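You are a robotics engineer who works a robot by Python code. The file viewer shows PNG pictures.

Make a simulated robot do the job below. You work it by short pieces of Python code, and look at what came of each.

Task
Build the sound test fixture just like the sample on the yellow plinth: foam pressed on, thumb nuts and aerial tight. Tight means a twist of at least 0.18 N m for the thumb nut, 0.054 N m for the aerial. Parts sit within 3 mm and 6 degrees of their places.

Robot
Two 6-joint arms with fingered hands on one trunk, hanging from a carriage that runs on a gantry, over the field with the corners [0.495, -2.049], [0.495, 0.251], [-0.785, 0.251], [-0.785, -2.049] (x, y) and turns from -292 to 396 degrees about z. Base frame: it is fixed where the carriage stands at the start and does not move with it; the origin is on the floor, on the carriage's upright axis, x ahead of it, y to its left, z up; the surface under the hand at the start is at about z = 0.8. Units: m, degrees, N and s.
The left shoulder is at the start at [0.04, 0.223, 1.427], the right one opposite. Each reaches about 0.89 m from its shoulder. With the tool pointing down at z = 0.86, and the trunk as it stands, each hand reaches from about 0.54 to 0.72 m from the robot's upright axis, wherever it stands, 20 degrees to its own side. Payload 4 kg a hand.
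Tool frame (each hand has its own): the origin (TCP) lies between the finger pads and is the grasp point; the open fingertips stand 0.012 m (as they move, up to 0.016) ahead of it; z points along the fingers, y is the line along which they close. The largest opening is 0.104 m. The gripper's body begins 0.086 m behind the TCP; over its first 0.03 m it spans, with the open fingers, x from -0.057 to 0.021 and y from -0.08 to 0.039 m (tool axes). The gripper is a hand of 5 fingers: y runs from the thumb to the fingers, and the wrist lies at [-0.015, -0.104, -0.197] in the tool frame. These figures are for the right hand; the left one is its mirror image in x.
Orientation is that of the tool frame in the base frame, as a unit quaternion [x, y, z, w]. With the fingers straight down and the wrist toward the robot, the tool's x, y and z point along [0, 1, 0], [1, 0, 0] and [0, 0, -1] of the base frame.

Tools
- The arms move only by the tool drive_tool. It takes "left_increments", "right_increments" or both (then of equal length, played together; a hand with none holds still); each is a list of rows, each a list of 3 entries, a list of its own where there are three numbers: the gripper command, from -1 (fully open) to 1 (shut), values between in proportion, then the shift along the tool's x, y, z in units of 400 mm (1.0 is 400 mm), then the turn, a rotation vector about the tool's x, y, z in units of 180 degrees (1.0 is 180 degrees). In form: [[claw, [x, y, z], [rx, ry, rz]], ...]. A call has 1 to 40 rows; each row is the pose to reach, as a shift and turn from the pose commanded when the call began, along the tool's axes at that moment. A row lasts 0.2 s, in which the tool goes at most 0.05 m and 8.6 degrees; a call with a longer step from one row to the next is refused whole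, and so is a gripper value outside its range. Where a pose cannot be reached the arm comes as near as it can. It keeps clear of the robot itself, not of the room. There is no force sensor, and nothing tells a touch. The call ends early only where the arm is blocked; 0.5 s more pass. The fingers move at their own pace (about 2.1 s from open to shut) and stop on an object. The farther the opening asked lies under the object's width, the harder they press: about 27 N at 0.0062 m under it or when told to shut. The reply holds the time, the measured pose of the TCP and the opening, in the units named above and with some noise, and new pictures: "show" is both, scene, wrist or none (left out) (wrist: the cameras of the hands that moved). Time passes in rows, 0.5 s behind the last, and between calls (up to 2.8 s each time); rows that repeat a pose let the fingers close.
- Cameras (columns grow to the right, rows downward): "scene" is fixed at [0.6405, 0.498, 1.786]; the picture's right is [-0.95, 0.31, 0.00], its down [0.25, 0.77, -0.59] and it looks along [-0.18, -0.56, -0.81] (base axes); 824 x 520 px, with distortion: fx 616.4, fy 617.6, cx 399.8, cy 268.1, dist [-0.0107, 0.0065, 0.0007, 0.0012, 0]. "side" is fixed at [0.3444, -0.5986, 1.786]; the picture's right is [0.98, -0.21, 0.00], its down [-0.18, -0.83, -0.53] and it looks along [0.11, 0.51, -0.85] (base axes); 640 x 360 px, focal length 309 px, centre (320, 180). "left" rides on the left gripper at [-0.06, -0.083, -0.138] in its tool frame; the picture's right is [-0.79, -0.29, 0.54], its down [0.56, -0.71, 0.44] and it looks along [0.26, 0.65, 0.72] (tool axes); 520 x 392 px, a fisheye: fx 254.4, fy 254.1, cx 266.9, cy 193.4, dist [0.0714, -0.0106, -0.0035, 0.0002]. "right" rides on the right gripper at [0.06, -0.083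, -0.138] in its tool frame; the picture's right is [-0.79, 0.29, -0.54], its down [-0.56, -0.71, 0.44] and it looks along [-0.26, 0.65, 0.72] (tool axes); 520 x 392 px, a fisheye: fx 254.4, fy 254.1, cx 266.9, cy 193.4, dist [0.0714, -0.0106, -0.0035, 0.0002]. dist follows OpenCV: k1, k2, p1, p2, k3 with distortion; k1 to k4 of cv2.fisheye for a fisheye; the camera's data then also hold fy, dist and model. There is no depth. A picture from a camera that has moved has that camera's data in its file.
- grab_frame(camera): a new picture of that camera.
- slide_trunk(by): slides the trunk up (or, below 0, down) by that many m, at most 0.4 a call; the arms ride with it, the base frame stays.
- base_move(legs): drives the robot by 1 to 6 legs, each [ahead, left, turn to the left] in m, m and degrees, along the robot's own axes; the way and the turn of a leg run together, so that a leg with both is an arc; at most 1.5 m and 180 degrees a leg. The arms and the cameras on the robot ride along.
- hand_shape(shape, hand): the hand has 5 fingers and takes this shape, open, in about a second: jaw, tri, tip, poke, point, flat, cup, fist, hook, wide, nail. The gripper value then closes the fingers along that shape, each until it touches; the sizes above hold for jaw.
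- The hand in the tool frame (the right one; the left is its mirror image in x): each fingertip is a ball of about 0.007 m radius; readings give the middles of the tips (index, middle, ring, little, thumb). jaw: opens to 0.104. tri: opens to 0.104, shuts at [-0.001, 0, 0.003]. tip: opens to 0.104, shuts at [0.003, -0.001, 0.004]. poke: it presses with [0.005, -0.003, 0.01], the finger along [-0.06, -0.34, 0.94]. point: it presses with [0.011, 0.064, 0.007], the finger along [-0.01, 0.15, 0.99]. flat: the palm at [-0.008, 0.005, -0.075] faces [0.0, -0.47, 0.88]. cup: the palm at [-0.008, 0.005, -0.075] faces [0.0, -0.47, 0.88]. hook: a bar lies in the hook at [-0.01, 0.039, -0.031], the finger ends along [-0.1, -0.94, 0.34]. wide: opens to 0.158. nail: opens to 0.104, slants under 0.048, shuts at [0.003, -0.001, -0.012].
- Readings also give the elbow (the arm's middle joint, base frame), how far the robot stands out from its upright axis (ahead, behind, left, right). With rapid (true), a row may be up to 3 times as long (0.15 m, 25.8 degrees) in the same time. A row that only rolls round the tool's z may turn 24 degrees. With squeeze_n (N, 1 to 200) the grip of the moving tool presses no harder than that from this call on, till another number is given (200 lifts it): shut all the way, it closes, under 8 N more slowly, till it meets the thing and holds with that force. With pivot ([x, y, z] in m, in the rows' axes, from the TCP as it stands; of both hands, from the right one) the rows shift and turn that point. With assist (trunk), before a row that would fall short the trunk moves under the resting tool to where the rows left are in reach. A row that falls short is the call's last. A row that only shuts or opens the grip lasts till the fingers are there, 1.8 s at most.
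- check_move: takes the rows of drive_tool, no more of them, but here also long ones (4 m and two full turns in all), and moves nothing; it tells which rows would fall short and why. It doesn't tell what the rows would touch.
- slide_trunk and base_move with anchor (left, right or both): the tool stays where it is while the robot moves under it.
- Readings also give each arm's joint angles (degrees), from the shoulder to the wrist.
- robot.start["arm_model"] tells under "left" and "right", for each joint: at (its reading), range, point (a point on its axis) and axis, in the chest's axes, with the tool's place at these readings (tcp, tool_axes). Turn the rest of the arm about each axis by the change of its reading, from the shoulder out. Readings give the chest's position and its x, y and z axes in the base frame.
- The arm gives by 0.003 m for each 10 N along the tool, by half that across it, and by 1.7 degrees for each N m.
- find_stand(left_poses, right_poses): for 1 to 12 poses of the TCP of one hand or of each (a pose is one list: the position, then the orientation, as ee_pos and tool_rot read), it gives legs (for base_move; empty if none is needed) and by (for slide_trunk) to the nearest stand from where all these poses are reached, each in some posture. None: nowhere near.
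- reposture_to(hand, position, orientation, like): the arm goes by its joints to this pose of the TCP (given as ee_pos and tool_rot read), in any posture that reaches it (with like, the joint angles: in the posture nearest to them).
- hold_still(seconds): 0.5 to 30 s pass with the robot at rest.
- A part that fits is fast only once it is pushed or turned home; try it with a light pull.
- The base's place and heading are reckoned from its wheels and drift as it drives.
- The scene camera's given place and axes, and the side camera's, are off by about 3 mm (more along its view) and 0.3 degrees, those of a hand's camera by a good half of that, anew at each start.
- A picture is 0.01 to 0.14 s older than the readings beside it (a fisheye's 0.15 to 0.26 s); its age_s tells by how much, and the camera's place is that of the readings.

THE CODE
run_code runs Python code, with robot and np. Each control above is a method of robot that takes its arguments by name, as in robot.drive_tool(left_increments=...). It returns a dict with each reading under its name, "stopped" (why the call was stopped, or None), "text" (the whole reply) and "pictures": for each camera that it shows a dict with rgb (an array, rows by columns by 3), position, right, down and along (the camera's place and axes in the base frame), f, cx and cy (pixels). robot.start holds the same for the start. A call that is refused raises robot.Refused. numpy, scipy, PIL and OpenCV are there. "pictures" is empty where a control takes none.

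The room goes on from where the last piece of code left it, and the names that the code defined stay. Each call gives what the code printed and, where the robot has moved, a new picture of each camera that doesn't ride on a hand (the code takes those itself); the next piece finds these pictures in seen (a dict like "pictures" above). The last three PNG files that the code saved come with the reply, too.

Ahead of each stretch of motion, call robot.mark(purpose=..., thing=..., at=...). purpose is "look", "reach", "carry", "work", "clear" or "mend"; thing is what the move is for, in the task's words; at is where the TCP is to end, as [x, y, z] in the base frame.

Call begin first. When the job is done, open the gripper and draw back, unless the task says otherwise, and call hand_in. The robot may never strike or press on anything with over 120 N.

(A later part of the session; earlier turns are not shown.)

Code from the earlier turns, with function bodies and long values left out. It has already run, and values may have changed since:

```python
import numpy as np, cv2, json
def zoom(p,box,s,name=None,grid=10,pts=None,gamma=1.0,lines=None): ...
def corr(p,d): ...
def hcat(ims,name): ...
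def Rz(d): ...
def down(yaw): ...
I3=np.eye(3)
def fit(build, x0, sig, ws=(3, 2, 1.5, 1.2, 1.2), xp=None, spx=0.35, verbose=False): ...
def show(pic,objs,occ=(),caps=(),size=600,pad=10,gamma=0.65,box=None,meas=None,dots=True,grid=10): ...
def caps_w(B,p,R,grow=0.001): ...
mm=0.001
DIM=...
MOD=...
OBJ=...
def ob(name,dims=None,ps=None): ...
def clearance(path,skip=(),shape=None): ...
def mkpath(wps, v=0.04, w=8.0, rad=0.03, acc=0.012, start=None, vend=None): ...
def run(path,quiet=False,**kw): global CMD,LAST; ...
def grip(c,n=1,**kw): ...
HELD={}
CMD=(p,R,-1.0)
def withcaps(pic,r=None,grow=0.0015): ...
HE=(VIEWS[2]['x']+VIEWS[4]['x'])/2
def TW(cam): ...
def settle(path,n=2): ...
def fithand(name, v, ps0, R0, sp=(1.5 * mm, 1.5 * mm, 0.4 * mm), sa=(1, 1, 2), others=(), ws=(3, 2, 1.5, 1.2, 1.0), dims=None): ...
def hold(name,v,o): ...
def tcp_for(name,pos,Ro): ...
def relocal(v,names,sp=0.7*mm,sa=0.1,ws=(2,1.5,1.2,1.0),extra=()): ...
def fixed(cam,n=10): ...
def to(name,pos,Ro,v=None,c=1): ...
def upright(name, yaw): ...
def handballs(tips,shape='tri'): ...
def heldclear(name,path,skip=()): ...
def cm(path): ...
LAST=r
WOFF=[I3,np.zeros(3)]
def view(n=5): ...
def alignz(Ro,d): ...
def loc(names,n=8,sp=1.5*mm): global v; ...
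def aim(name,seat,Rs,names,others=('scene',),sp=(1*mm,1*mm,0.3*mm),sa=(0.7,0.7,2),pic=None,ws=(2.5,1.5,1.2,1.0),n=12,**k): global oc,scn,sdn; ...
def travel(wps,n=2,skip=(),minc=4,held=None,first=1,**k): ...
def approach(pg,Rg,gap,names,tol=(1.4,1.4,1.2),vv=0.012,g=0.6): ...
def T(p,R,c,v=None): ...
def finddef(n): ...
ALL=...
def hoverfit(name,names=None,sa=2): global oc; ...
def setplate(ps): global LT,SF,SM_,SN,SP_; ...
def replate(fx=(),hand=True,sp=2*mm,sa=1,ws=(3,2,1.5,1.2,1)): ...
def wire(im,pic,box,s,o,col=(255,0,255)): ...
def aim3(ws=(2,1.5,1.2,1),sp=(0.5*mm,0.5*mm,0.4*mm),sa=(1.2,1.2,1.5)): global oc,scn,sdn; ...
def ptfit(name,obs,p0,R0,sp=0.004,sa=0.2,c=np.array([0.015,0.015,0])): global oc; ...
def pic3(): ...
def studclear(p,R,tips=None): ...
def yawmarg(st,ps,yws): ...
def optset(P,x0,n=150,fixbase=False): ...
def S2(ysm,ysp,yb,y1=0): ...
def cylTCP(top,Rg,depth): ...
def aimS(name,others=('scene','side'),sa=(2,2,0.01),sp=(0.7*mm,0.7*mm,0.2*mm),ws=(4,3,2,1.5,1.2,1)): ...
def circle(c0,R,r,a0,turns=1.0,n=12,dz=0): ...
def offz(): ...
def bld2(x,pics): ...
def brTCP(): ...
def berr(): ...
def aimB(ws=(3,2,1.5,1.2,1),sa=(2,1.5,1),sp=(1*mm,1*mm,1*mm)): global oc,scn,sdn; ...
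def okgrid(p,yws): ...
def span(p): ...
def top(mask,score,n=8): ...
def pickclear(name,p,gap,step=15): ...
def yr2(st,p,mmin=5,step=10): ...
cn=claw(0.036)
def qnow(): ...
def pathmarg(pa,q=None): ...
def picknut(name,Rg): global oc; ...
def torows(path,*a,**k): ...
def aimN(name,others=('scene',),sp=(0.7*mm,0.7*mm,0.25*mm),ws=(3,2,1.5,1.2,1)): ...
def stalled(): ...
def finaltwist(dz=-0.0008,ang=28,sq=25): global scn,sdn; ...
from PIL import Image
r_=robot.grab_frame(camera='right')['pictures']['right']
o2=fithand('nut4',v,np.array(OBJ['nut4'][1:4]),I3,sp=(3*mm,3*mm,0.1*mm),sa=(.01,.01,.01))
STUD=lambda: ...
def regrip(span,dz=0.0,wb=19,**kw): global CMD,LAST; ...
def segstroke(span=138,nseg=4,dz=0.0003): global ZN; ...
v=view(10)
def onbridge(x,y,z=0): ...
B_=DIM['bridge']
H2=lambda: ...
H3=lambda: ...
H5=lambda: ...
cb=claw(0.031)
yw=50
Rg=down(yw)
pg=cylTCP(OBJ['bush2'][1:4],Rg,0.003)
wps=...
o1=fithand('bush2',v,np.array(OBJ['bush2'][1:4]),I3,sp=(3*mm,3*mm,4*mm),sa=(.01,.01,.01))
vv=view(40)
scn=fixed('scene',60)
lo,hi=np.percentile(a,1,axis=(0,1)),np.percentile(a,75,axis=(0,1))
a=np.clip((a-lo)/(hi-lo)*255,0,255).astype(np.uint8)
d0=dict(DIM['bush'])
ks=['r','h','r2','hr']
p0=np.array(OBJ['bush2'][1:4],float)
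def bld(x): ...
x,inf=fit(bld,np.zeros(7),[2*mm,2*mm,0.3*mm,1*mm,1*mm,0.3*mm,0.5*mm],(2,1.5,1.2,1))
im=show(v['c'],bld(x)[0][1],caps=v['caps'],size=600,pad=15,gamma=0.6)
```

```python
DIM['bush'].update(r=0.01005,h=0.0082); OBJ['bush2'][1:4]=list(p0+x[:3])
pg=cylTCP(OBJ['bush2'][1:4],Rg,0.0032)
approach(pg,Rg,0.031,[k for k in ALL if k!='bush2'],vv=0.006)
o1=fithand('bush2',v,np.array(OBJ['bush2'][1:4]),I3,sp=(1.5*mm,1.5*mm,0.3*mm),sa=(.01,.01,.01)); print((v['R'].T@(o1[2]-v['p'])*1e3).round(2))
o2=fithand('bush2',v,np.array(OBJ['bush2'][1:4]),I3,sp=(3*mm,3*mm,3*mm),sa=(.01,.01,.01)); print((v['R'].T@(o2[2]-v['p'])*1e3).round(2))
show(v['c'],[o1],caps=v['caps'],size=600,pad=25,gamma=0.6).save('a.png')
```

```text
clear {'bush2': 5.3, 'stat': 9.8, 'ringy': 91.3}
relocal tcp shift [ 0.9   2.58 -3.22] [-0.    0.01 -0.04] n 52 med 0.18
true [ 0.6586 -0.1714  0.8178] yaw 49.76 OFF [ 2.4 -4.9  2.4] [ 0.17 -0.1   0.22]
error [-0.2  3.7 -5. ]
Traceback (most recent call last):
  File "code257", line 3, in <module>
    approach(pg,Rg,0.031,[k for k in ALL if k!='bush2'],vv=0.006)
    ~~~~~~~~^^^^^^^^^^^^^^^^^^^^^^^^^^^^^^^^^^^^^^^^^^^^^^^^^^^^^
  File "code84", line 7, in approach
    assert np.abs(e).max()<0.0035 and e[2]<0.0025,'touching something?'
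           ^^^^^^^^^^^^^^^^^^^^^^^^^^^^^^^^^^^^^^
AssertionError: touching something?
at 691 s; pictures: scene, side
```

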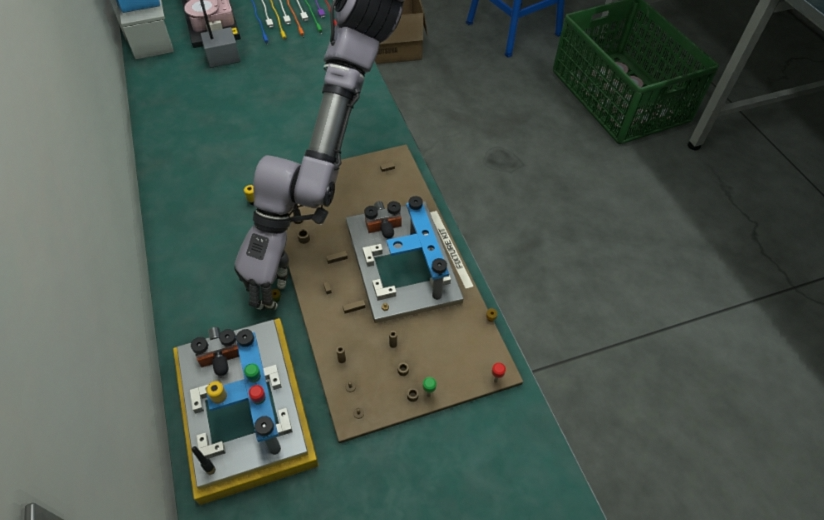

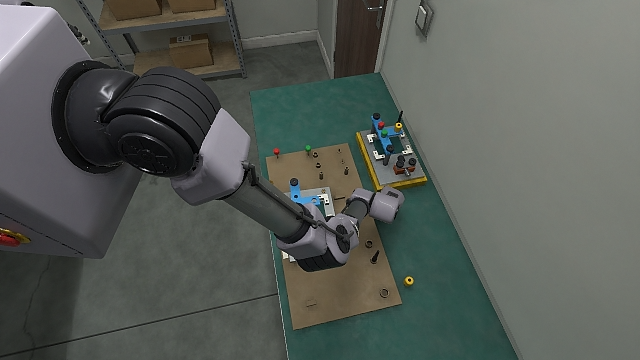

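```python
print(LAST['right_ee_pos'],CMD[0],offz())
v=view(40); v['caps']=caps_w(handballs(v['tips']),v['p'],v['R'],0.0005); print(v['p'])
o1=fithand('bush2',v,np.array(OBJ['bush2'][1:4]),I3,sp=(2*mm,2*mm,0.3*mm),sa=(.01,.01,.01)); print((v['R'].T@(o1[2]-v['p'])*1e3).round(2))
o2=fithand('bush2',v,o1[2],I3,sp=(3*mm,3*mm,4*mm),sa=(.01,.01,.01)); print((v['R'].T@(o2[2]-v['p'])*1e3).round(2))
scn=fixed('scene',40); sdn=fixed('side',40)
hcat([show(v['c'],[o2],caps=v['caps'],size=600,pad=25,gamma=0.6),zoom(scn,(250,275,295,315),14,gamma=0.6)],'a.png')
```

```text
[0.6578, -0.178, 0.8215] [ 0.6596 -0.1771  0.8202] 1.2915862548733559
[ 0.6577 -0.174   0.821 ]
bush2 shift [-2.14  0.96  0.12] rot [ 0.  0. -0.] n 55 med 0.21 sd [0.21 0.09 0.28] [0.01 0.01 0.01]
[-0.84 -1.29 -1.57]
bush2 shift [-1.15 -0.36  1.69] rot [-0.  0. -0.] n 53 med 0.12 sd [0.53 0.18 0.77] [0.01 0.01 0.01]
[-0.2  -2.29 -3.27]
at 691 s; pictures: a.png
```

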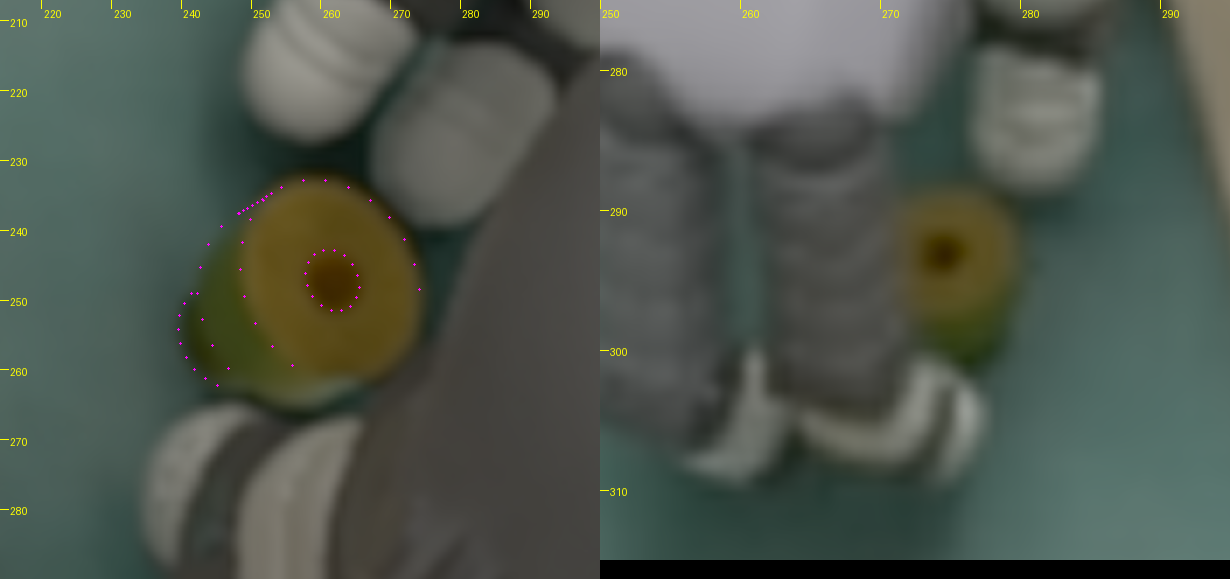

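```python
sh=CMD[1]@np.array([0.0003,-0.0010,-0.0021]); w=(CMD[0]+sh,CMD[1],CMD[2]); run([w,w],quiet=True)
v=view(30); v['caps']=caps_w(handballs(v['tips']),v['p'],v['R'],0.0005); p_=o1[2]+[0,0,0.0005]
o1=fithand('bush2',v,p_,I3,sp=(2*mm,2*mm,0.3*mm),sa=(.01,.01,.01)); print((v['R'].T@(o1[2]-v['p'])*1e3).round(2))
o2=fithand('bush2',v,o1[2],I3,sp=(3*mm,3*mm,4*mm),sa=(.01,.01,.01)); print((v['R'].T@(o2[2]-v['p'])*1e3).round(2))
a=v['R'].T@(0.5*(o1[2]+o2[2])-v['p'])
if abs(a[0]+0.0012)<0.0018 and abs(a[1])<0.002 and -0.0022<a[2]<0.0012:
    grip(1,n=3,squeeze_n=8)
    v=view(30); v['caps']=caps_w(handballs(v['tips']),v['p'],v['R'],0.0005)
    oc=fithand('bush2',v,0.5*(o1[2]+o2[2]),I3,sp=(1.5*mm,1.5*mm,0.4*mm),sa=(2,2,.01)); hold('bush2',v,oc)
    show(v['c'],[oc],caps=v['caps'],size=600,pad=20,gamma=0.6).save('a.png')
```

```text
bush2 shift [ 0.6  -1.17  0.16] rot [-0.  0.  0.] n 54 med 0.17 sd [0.2  0.09 0.28] [0.01 0.01 0.01]
[-0.97 -0.79  1.06]
bush2 shift [-1.14 -0.37  1.67] rot [-0.  0. -0.] n 51 med 0.11 sd [0.56 0.2  0.82] [0.01 0.01 0.01]
[-0.35 -1.81 -0.62]
t 693.6 pos [ 0.6576 -0.1781  0.8237] yaw 49.9 | off mm [-1.1 -0.4  1.4] deg [-0.18  0.22 -0.11] gap 11.8 tips [[6.0, 12.0, 4.2], [-9.3, 12.3, 4.8], [-0.2, -15.7, 3.1]] 
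bush2 shift [-0.29 -0.59  0.  ] rot [-0.7  0.8 -0. ] n 31 med 0.24 sd [0.28 0.16 0.39] [0.98 0.72 0.01]
 in hand [-1.07 -2.05  0.02] axis [-0.0038  0.0216 -0.9998]
at 694 s; pictures: scene, side, a.png
```

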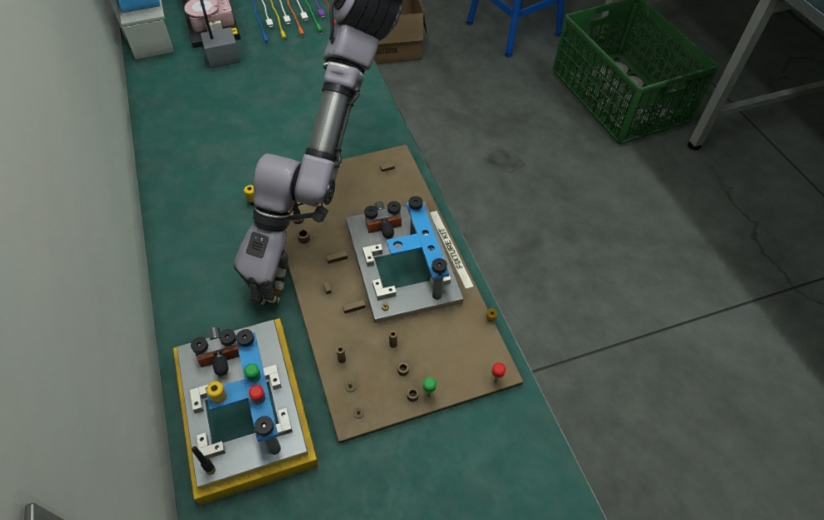

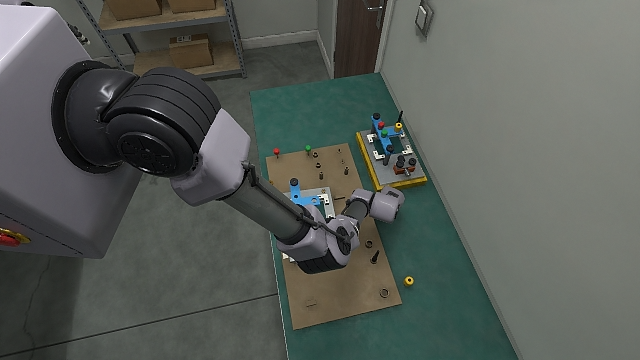

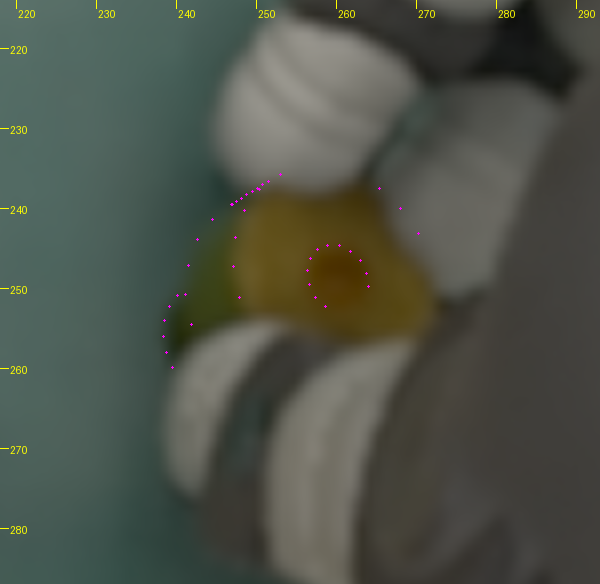

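```python
HELD['bush2']=(HELD['bush2'][0],alignz(HELD['bush2'][1],np.array([0.0,0.012,-1.])/np.linalg.norm([0,0.012,1])))
scn=fixed('scene',30); sdn=fixed('side',30); setplate(replate((scn,sdn),hand=False,ws=(4,3,2,1.5,1.2,1)))
HB=DIM['bush']['H']; hole=H2(); Y0=172; Rs=upright('bush2',Y0); OFFP=np.array([0.2,0.0,-1.6])*mm; OFFR=I3
hv=to('bush2',hole+[0,0,HB+0.004],Rs)
wps=[(CMD[0]+[-0.002,0,0.04],CMD[1],1),(np.array([0.56,-0.17,0.94]),down(62),1),(np.array([0.43,-0.16,0.965]),down(120),1),(hv[0]+[0,0,0.016],hv[1],1),hv+(0.008,)]
pa=mkpath(wps,rad=0.035,w=8.3); print(len(pa),pathmarg(pa),cm(pa)[:60],clearance(pa[2:]),heldclear('bush2',pa[2:]))
m=pathmarg(pa); assert m[0]>4 and m[1]<22
robot.mark(purpose='carry',thing='bush',at=tcp_for('bush2',hole+[0,0,0.010],Rs)[0].tolist())
travel(wps,rad=0.035,w=8.3,held='bush2',first=2,minc=5)
def aimH(name,H,sa=(1.5,1.5,0.01),sp=(0.7*mm,0.7*mm,0.3*mm),others=('scene',),ws=(3,2,1.5,1.2,1)):
    aim(name,hole+[0,0,H],Rs,[k for k in ALL if k!=name],others=others,sa=sa,sp=sp,pic=['plate','bridge'],ws=ws,n=20)
    print(' lower end - hole mm',((oc[2]-oc[1][:,2]*H-hole)*1e3).round(2))
aimH('bush2',HB)
```

```text
plate moved [-0.13 -0.04] yaw -0.05 sd [0.04 0.05] 0.032 n 1045 med 0.22
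22 (10.4, 12.4, array([-20.0437,  30.1952, 107.6043,  66.0475, -86.8251, -93.4928])) every row is in reach {'bridge': np.float64(11.8), 'nut4': np.float64(38.8), 'nut3': np.float64(46.9)} {'bridge': 2.4, 'nut4': 40.8, 'stat': 44.2}
rows 24 every row is in reach hand {'bridge': 11.8, 'nut4': 38.8, 'nut3': 46.9} held {'bridge': 2.4, 'nut4': 40.8, 'stat': 44.2} arm 91 step 12.0 q [-20.0, 30.0, 108.0, 66.0, -87.0, -93.0]
t 698.5 pos [ 0.3693 -0.1587  0.9375] yaw 171.7 | off mm [ 0.2 -0.3  1.2] deg [-0.33  0.64 -0.27] gap 11.8 tips [[6.3, 11.4, 4.0], [-9.3, 12.3, 4.8], [0.2, -14.8, 2.6]] 
relocal tcp shift [ 1.05 -1.17 -0.74] [-0.2  -0.09 -0.  ] n 710 med 0.39
true [ 0.3669 -0.158   0.938 ] yaw 171.66 OFF [ 0.8  0.3 -1.7] [ 0.22 -0.75  0.34]
bush2 shift [ 0.55  0.57 -0.17] rot [ 0.51 -0.84 -0.  ] n 55 med 0.24 sd [0.18 0.14 0.2 ] [0.65 0.82 0.01]
 in hand [-1.71 -2.52  0.17] axis [ 0.0109  0.0253 -0.9996]
 part - seat mm [-0.01  0.27  3.9 ] rot [ 0.29 -0.1  -0.34]
 lower end - hole mm [0.02 0.37 3.9 ]
at 699 s; pictures: scene, side, a.png
```

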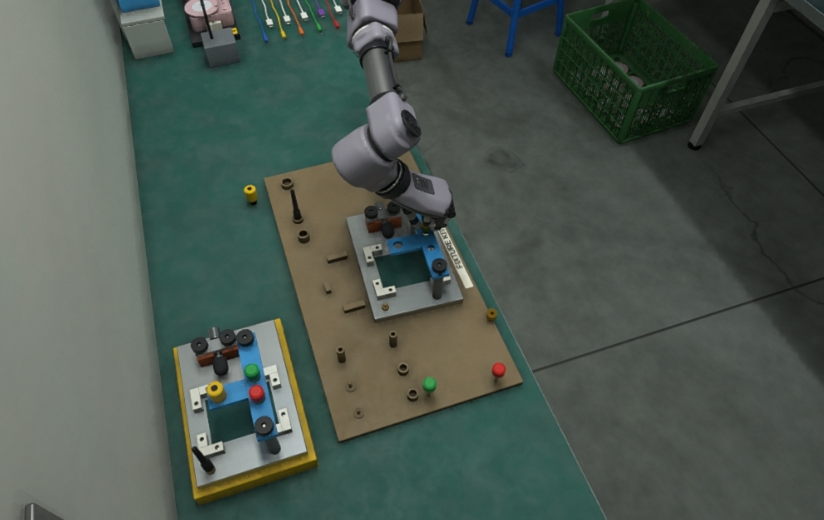

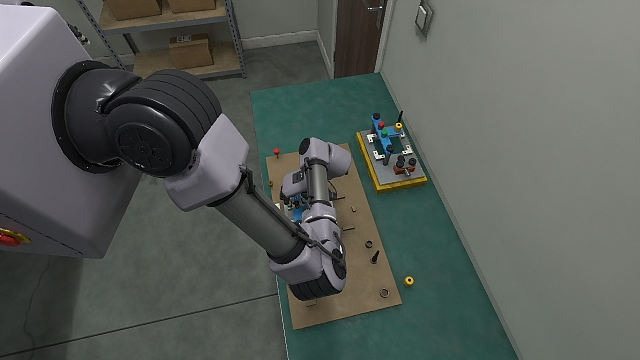

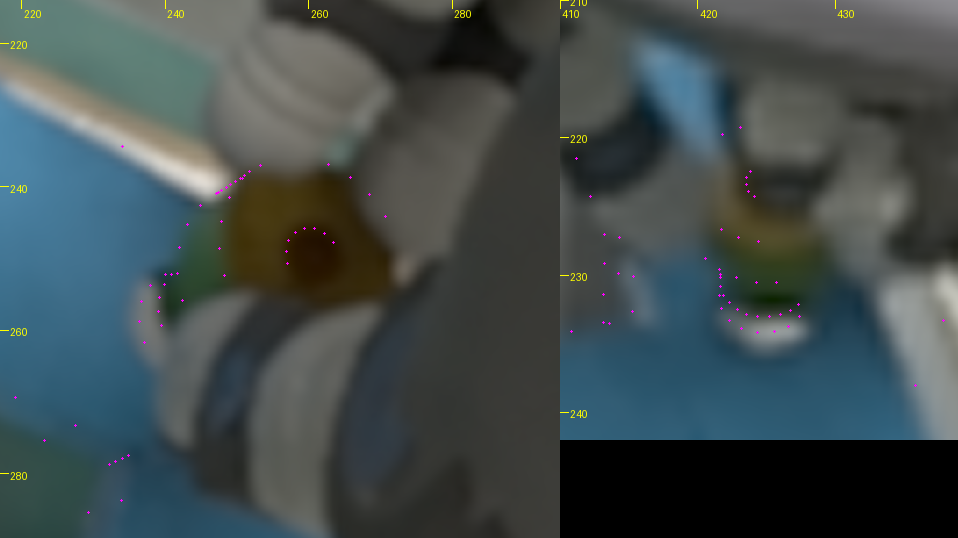

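```python
hcat([show(v['c'],[ob(k) for k in ALL if k not in HELD],[oc],caps=v['caps'],size=800,box=(100,170,330,392),grid=20),show(scn,[ob(k) for k in ALL if k not in HELD],[oc],caps=v['caps'],size=700,box=(375,205,465,295))],'a.png')
print(OBJ['bridge'],OBJ['plate'])
```

```text
['bridge', np.float64(0.370343087243671), np.float64(-0.14584097929431294), np.float64(0.9133915365280117), np.float64(-3.494764631666764)] ['plate', np.float64(0.40674096053976794), np.float64(-0.17879960367140374), np.float64(0.830691734681855), np.float64(-3.5947646316667643)]
at 699 s; pictures: a.png
```

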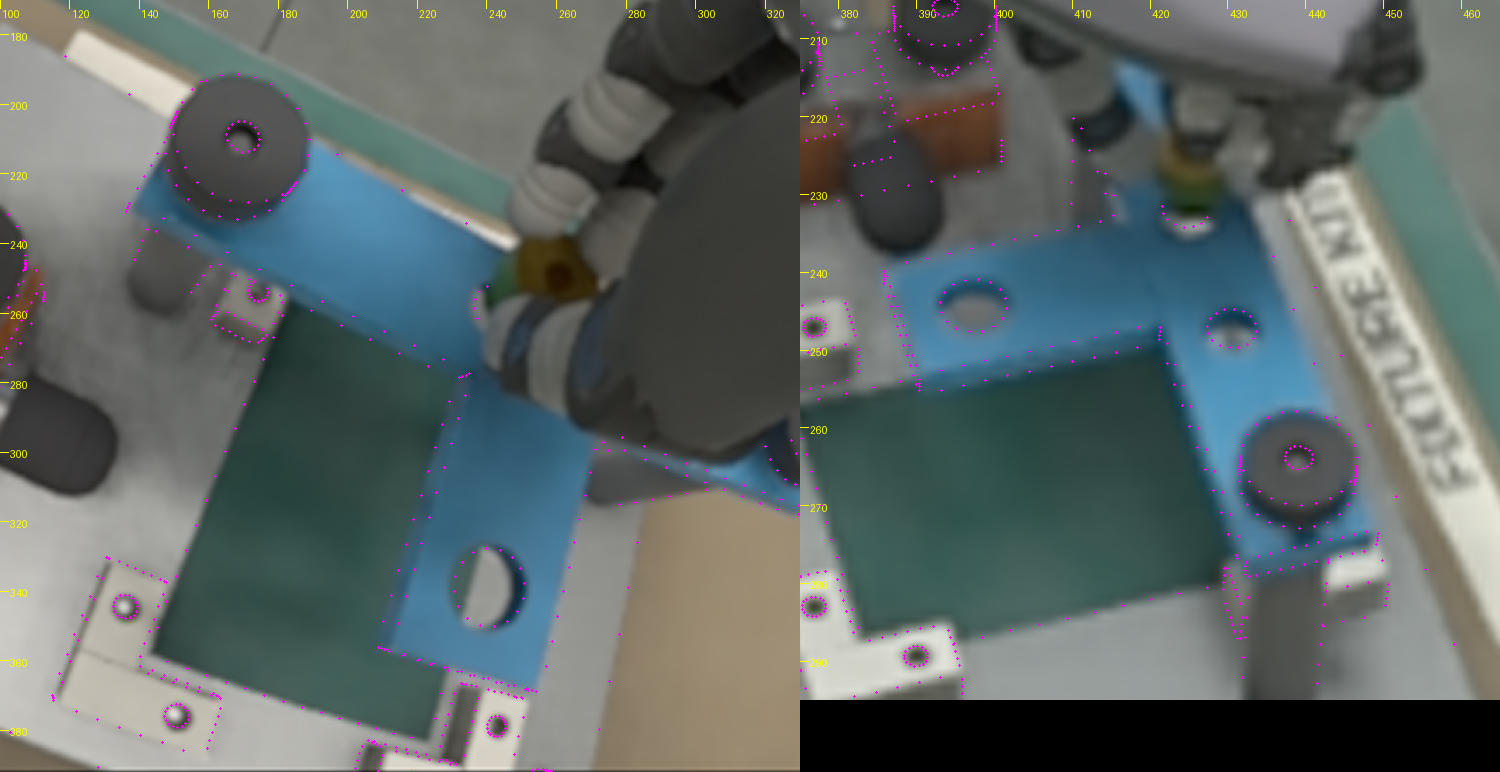

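```python
print(finddef('grab')); print(finddef('withcaps')); print(finddef('fixed')); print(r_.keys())
```

```text
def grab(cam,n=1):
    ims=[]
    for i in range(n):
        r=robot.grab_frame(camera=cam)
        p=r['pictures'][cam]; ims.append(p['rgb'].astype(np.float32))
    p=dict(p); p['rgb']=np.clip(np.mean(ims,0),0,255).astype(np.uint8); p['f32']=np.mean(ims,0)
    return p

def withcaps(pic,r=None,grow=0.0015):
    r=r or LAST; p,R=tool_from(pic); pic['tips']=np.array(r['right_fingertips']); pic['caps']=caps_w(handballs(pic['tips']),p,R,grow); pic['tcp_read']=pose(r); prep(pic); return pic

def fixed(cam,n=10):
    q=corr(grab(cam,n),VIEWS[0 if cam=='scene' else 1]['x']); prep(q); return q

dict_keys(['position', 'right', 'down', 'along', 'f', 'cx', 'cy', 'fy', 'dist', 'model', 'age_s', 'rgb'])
at 699 s; pictures: none, as the robot has not moved
```

```python
u=dict(r_); u['f32']=u['rgb'].astype(np.float32); A,b=WOFF
u['position']=A@np.array(u['position'])+b
for k in('right','down','along'): u[k]=A@np.array(u[k])
rr=dict(LAST); rr['right_fingertips']=[[0.0077, 0.0249, 0.0044], [-0.0097, 0.0249, 0.0035], [-0.0263, -0.0065, -0.056], [-0.0423, -0.0099, -0.0615], [0.0007, -0.0252, 0.0032]]
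withcaps(u,rr); u['c']=corr(u,HE); u['p'],u['R']=TW(u['c'])
Hs=dict(HELD); HELD.clear(); relocal(u,['plate','bridge','L1','L2','L3','L4','nut3','sp2'],sp=1.5*mm,sa=0.15,ws=(4,3,2,1.5,1.2,1)); HELD.update(Hs)
b=OBJ['bridge']; res={}
for nm,(x0,y0,r0) in dict(h2=(0,B_['y2'],B_['r2']),h3=(0,B_['y3'],B_['r2']),h5=(B_['x5'],B_['y5'],B_['r5'])).items():
    x,inf=fit(lambda x:[(u['c'],[([dict(k='circ',x=x0+x[0],y=y0+x[1],z=0.0,r=r0+x[2])],Rz(b[4]),np.array(b[1:4],float))],[],u['caps'])],np.zeros(3),[2*mm]*3,(3,2,1.5,1.2,1))
    print(nm,((np.array([x0,y0,r0])+x)*1e3).round(2),inf['n'],round(inf['med'],2),(inf['sd']*1e3).round(2))
hcat([show(u['c'],[ob('bridge')],caps=u['caps'],size=800,box=(225,295,350,392),grid=20),zoom(scn,(415,222,437,254),22,gamma=0.7)],'a.png')
```

```text
relocal tcp shift [ 1.15 -1.04 -0.5 ] [ 0.09  0.2  -0.11] n 349 med 0.37
h2 [ -0.63 -10.73   6.22] 16 0.06 [0.09 0.09 0.06]
h3 [-0.48 25.91  6.21] 16 0.07 [0.1  0.1  0.07]
h5 [54.66  3.63  8.16] 16 0.06 [0.13 0.11 0.08]
at 699 s; pictures: a.png
```

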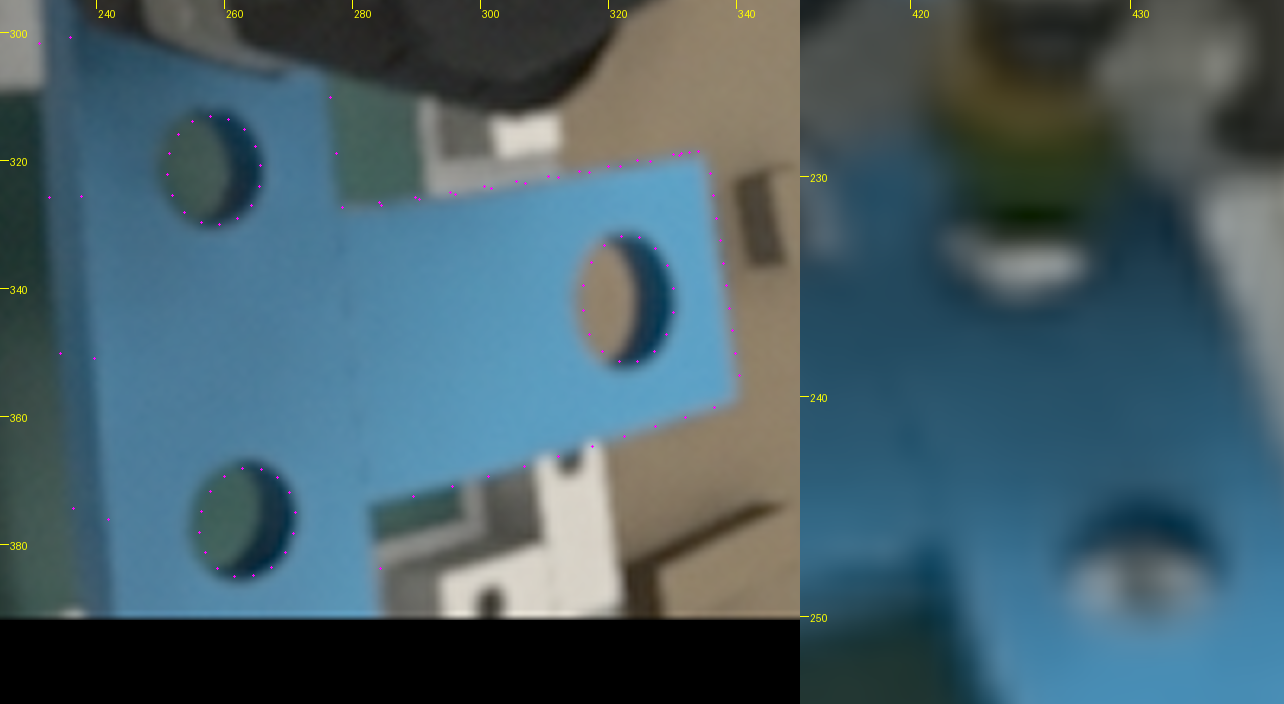

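```python
B_.update(r2=0.0062,r5=0.00816,y2=-0.01075,y3=0.0259,x5=0.0552)
def rebridge(pics,caps,extra=()):
    b0=np.array(OBJ['bridge'][1:],float); pr=MOD['bridge'](B_); occ=[ob(k) for k in OBJ if k!='bridge' and k not in HELD]+list(extra)
    x,inf=fit(lambda x:[(q,[(pr,Rz(b0[3]+x[3]),b0[:3]+x[:3])],occ,caps) for q in pics],np.zeros(4),[1*mm,1*mm,0.1*mm,0.5],(2,1.5,1.2,1))
    print('bridge shift',(x[:3]*1e3).round(2),round(x[3],2),inf['n'],round(inf['med'],2)); return b0+x
for pics in ([v['c']],[scn],[v['c'],scn]): bb=rebridge(pics,v['caps'],[oc])
for nm,(x0,y0,r0) in dict(h2=(0,B_['y2'],B_['r2']),h3=(0,B_['y3'],B_['r2']),h5=(B_['x5'],B_['y5'],B_['r5'])).items():
  for q in (v['c'],scn):
    x,inf=fit(lambda x:[(q,[([dict(k='circ',x=x0+x[0],y=y0+x[1],z=0.0,r=r0)],Rz(b[4]),np.array(b[1:4],float))],[oc],v['caps'])],np.zeros(2),[1*mm]*2,(2,1.5,1.2,1))
    print(nm,(x*1e3).round(2),inf['n'],round(inf['med'],2),(inf['sd']*1e3).round(2))
hole=H2(); aimH('bush2',HB,sp=(0.7*mm,0.7*mm,0.2*mm))
```

```text
bridge shift [-0.28 -0.04 -0.03] -0.32 124 0.39
bridge shift [-0.06  0.2  -0.  ] -0.2 156 0.24
bridge shift [-0.26  0.12 -0.11] -0.37 282 0.34
h2 [ 0.09 -0.66] 6 0.05 [0.21 0.15]
h2 [0.29 0.89] 10 0.09 [0.35 0.38]
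h3 [0. 0.] 0 9 [1. 1.]
h3 [-0.14  0.05] 14 0.12 [0.33 0.29]
h5 [ 0.33 -0.42] 16 0.46 [0.14 0.13]
h5 [ 0.08 -0.08] 16 0.13 [0.26 0.27]
relocal tcp shift [ 1.04 -1.08 -0.59] [-0.21 -0.06 -0.01] n 726 med 0.37
true [ 0.3669 -0.1579  0.9381] yaw 171.67 OFF [ 0.8  0.2 -1.8] [ 0.25 -0.73  0.33]
bush2 shift [-0.05  0.01 -0.06] rot [ 0.15 -0.35 -0.  ] n 55 med 0.24 sd [0.17 0.13 0.16] [0.64 0.81 0.01]
 in hand [-1.72 -2.47  0.23] axis [ 0.0143  0.031  -0.9994]
 part - seat mm [-0.09  0.04  3.99] rot [ 0.41 -0.46 -0.32]
 lower end - hole mm [0.08 0.18 3.99]
at 699 s; pictures: a.png
```

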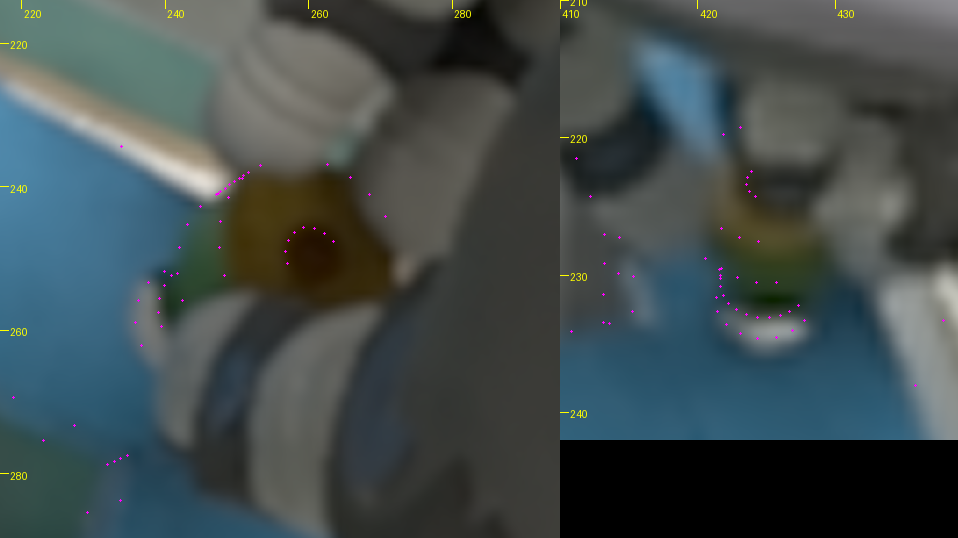

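```python
run(settle(mkpath([(CMD[0]+[0,-0.0001,-0.008],CMD[1],1)],v=0.0025),2)); aimH('bush2',HB,sp=(0.7*mm,0.7*mm,0.5*mm)); print(offz())
```

```text
t 699.8 pos [ 0.3685 -0.1591  0.9322] yaw 171.7 | off mm [-0.6 -0.6  3.9] deg [-0.33  0.64 -0.27] gap 12.2 tips [[6.3, 11.4, 4.0], [-9.3, 12.3, 4.8], [0.2, -14.8, 2.6]] 
relocal tcp shift [ 1.29 -1.33  1.47] [-0.06 -0.07 -0.02] n 698 med 0.42
true [ 0.3666 -0.1576  0.9331] yaw 171.70 OFF [ 1.1 -0.2 -4.8] [ 0.17 -0.7   0.3 ]
bush2 shift [-0.94  0.74  0.51] rot [-0.6   0.82 -0.  ] n 39 med 0.25 sd [0.24 0.18 0.37] [1.01 1.13 0.01]
 in hand [-2.31 -1.42 -0.26] axis [ 0.0019  0.0184 -0.9998]
 part - seat mm [-1.31  1.1  -0.55] rot [-0.11  0.33 -0.3 ]
 lower end - hole mm [-1.43  1.06 -0.55]
3.9363650176351683
at 700 s; pictures: scene, side, a.png
```

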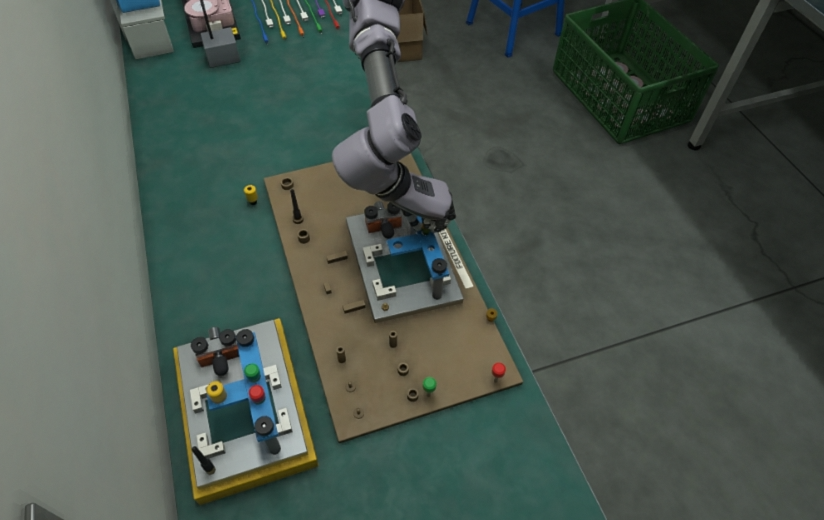

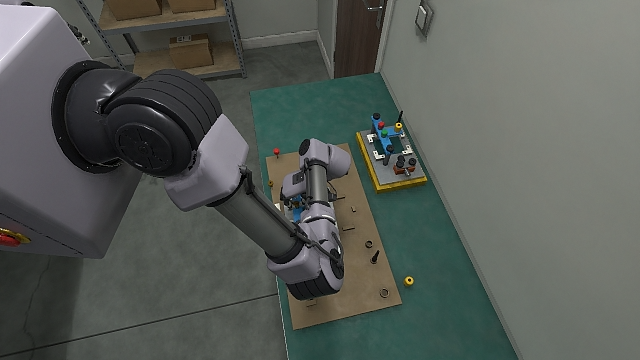

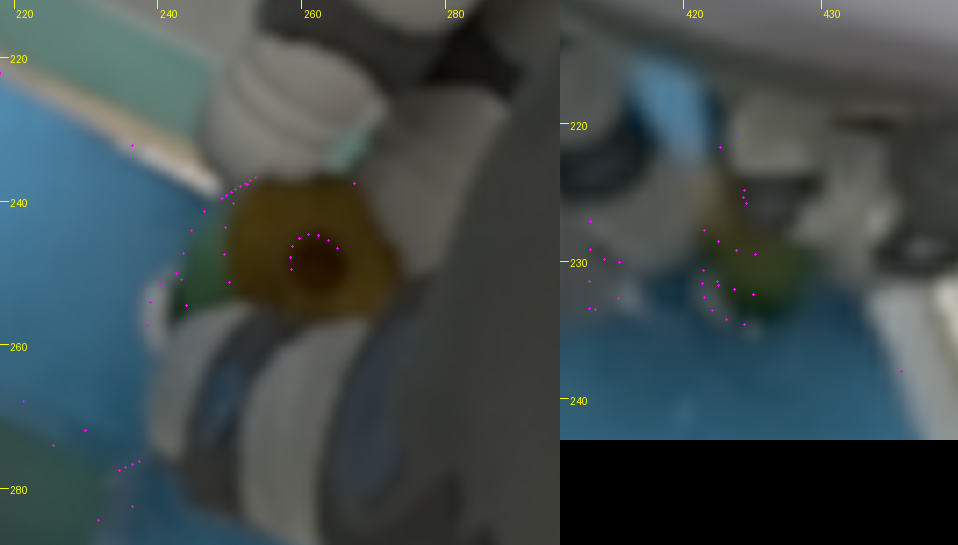

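```python
p1=CMD[0]+[0,0,0.0033]
run(settle(mkpath([(p1,CMD[1],1),(p1+[0.0009,-0.0007,0],CMD[1],1)],v=0.002,rad=0.0003),2)); aimH('bush2',HB,sp=(0.7*mm,0.7*mm,0.4*mm)); print(offz())
```

```text
t 701.5 pos [ 0.3697 -0.1593  0.9321] yaw 171.7 | off mm [-0.3 -0.1  0.5] deg [-0.33  0.64 -0.27] gap 12.0 tips [[6.3, 11.4, 4.0], [-9.3, 12.3, 4.8], [0.2, -14.8, 2.6]] 
relocal tcp shift [ 0.68 -1.32 -0.73] [-0.03  0.09  0.12] n 706 med 0.38
true [ 0.3674 -0.1576  0.9338] yaw 171.65 OFF [ 1.2 -0.8 -2.2] [ 0.27 -0.59  0.34]
bush2 shift [ 0.31  0.17 -0.27] rot [ 0.3   0.08 -0.  ] n 51 med 0.20 sd [0.18 0.13 0.23] [0.49 0.87 0.01]
 in hand [-2.52 -1.71  0.  ] axis [ 0.007   0.0162 -0.9998]
 part - seat mm [-0.24  1.18 -0.07] rot [ 0.1   0.29 -0.34]
 lower end - hole mm [-0.35  1.22 -0.07]
0.5363650176352097
at 701 s; pictures: scene, side, a.png
```

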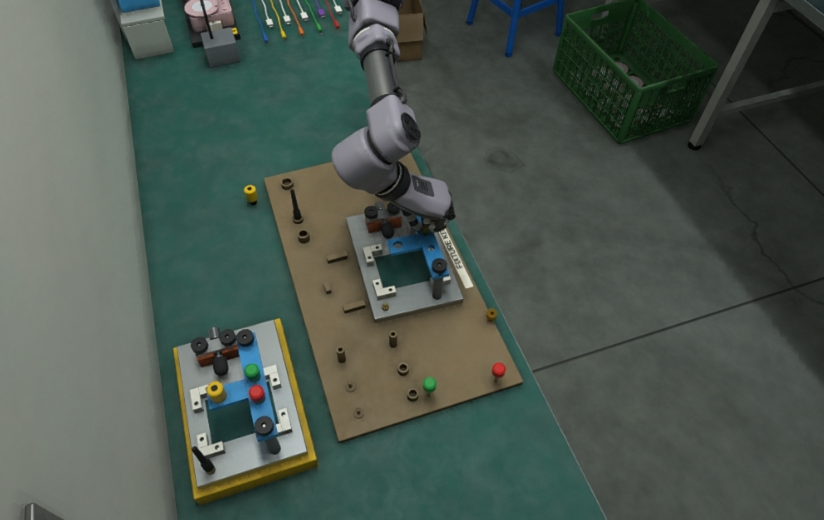

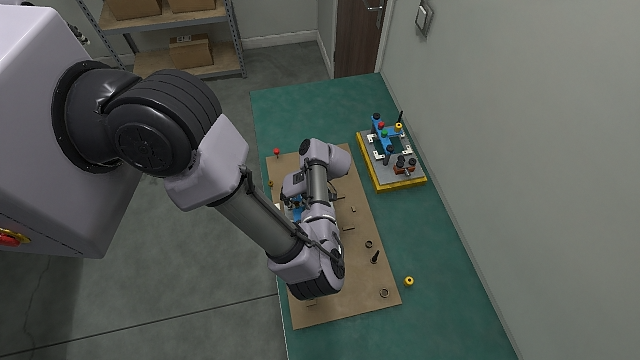

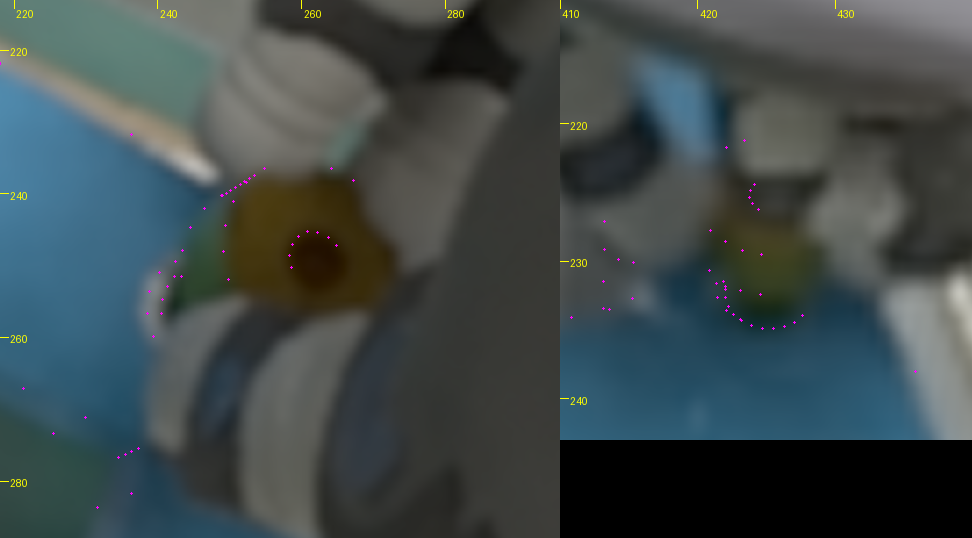

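```python
p1=CMD[0]+[0.0002,-0.0013,-0.0002]
run(settle(mkpath([(p1,CMD[1],1),(p1+[0,0,-0.0016],CMD[1],1)],v=0.001,rad=0.0002),2)); aimH('bush2',HB,sp=(0.7*mm,0.7*mm,0.4*mm)); print(offz())
```

```text
t 702.5 pos [ 0.3712 -0.1614  0.9341] yaw 171.7 | off mm [ 1.  -0.9  4.3] deg [-0.33  0.64 -0.27] gap 12.0 tips [[6.3, 11.4, 4.0], [-9.3, 12.3, 4.8], [0.2, -14.8, 2.6]] 
relocal tcp shift [ 1.15 -1.03  0.47] [-0.03 -0.11 -0.04] n 708 med 0.45
true [ 0.3679 -0.1595  0.933 ] yaw 171.63 OFF [ 0.9 -0.3 -3.2] [ 0.2  -0.76  0.36]
bush2 shift [-0.32 -0.07  0.08] rot [ 0.83  0.07 -0.  ] n 32 med 0.16 sd [0.23 0.17 0.32] [1.12 1.2  0.01]
 in hand [-2.41 -1.4  -0.07] axis [ 0.0211  0.0128 -0.9997]
 part - seat mm [-0.07 -0.7  -0.84] rot [ 0.99  0.54 -0.36]
 lower end - hole mm [-0.26 -0.35 -0.84]
4.336365017635235
at 703 s; pictures: scene, side, a.png
```

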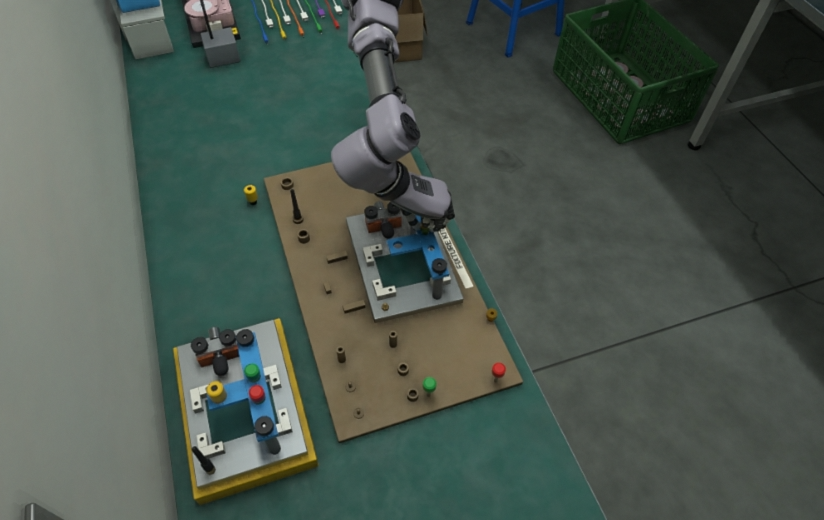

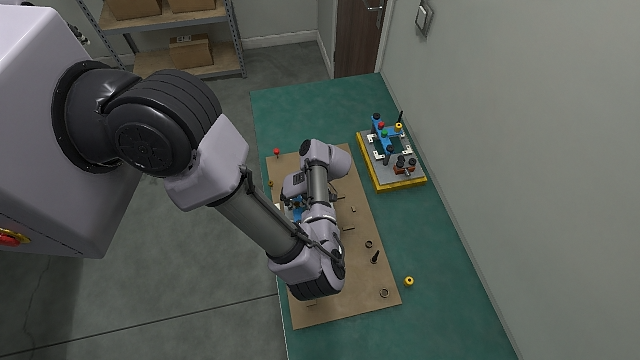

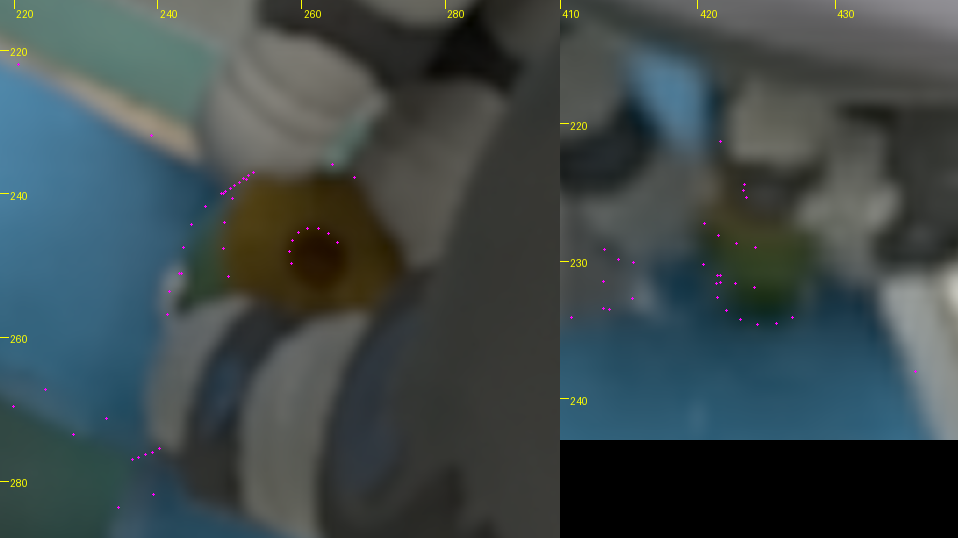

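```python
c0=CMD[0]+[0.0001,-0.0005,0]
run(settle(circle(c0,CMD[1],0.0008,-90,turns=0.75,n=10),1)); aimH('bush2',HB,sp=(0.7*mm,0.7*mm,0.4*mm)); print(offz())
```

```text
t 704.8 pos [ 0.369  -0.1599  0.9318] yaw 171.7 | off mm [-1.3  1.1  2. ] deg [-0.26  0.55 -0.27] gap 12.1 tips [[6.3, 11.4, 4.0], [-10.0, 12.6, 3.5], [-1.1, -15.3, 2.9]] 
relocal tcp shift [ 0.99 -0.7  -0.56] [-0.26 -0.1  -0.  ] n 709 med 0.40
true [ 0.3672 -0.1589  0.9319] yaw 171.63 OFF [ 1.7 -1.4 -2.1] [ 0.2  -0.67  0.37]
bush2 shift [0.21 0.49 0.01] rot [-0.79 -0.12  0.  ] n 39 med 0.18 sd [0.19 0.14 0.27] [1.08 1.25 0.01]
 in hand [-2.93 -1.54 -0.08] axis [ 0.0078  0.0169 -0.9998]
 part - seat mm [-0.52  0.39 -1.87] rot [ 0.2   0.33 -0.36]
 lower end - hole mm [-0.63  0.47 -1.87]
2.0363650176351555
at 705 s; pictures: scene, side, a.png
```

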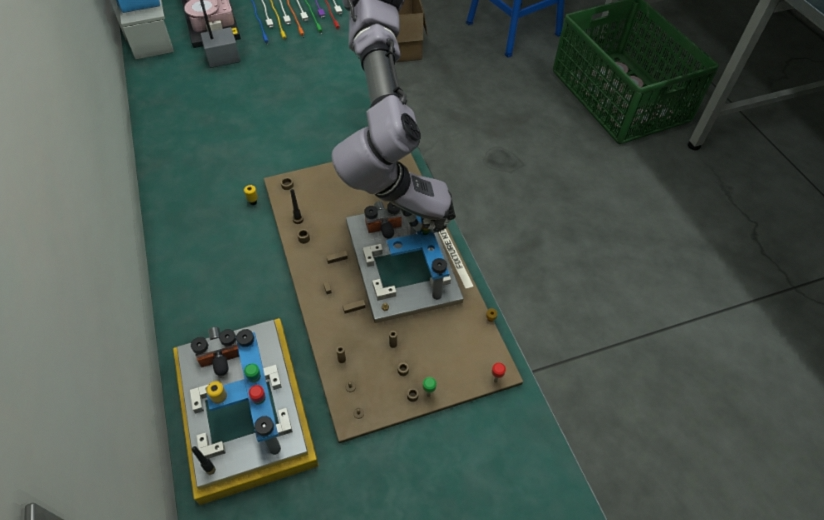

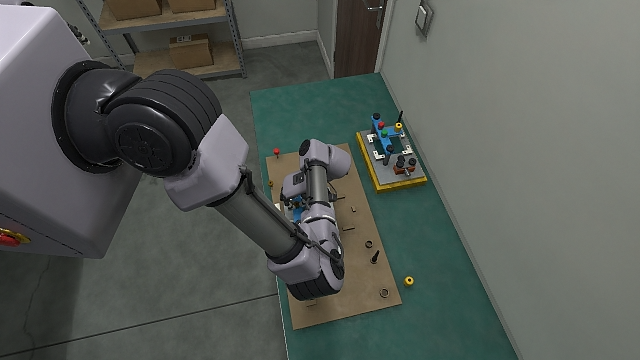

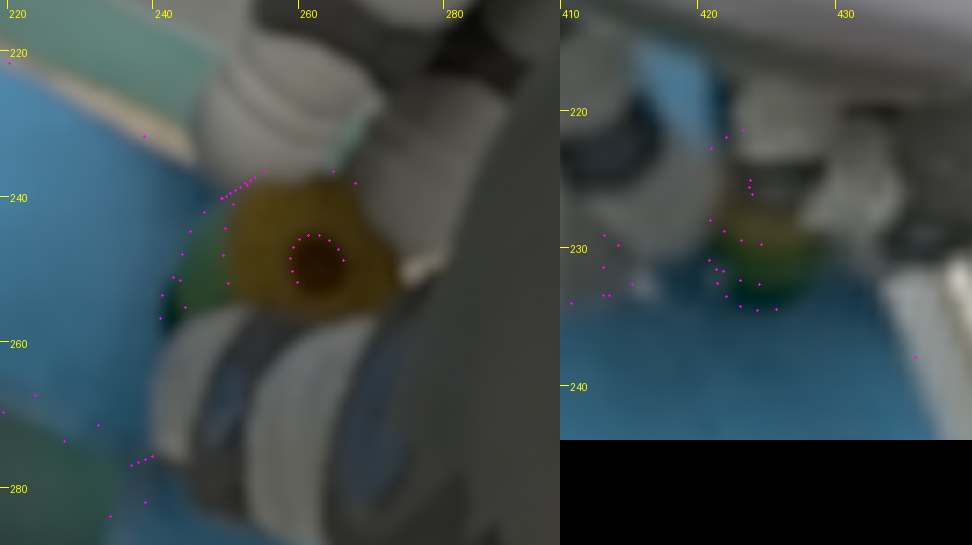

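```python
run(settle(mkpath([(CMD[0]+[0,0.0007,-0.0072],CMD[1],1)],v=0.003),2)); aimH('bush2',HB,sp=(0.7*mm,0.7*mm,0.5*mm)); print(offz())
```

```text
t 705.9 pos [ 0.3701 -0.159   0.9245] yaw 171.8 | off mm [-0.2  1.3  1.9] deg [-0.08  0.7  -0.19] gap 12.1 tips [[6.3, 11.4, 4.0], [-10.0, 12.6, 3.5], [-1.1, -15.3, 2.9]] 
relocal tcp shift [ 1.09  0.02 -0.22] [-0.08  0.13  0.04] n 688 med 0.39
true [ 0.3681 -0.1589  0.9248] yaw 171.68 OFF [ 0.8 -0.7 -2.2] [ 0.28 -0.6   0.31]
bush2 shift [-0.03 -0.19 -0.17] rot [-0.92 -0.14  0.  ] n 37 med 0.17 sd [0.22 0.15 0.31] [1.05 1.2  0.01]
 in hand [-2.73 -1.55  0.09] axis [-0.0077  0.0217 -0.9997]
 part - seat mm [ 0.37  0.18 -9.19] rot [-0.8   0.11 -0.31]
 lower end - hole mm [ 0.33 -0.1  -9.19]
1.9363650176351666
at 706 s; pictures: scene, side, a.png
```

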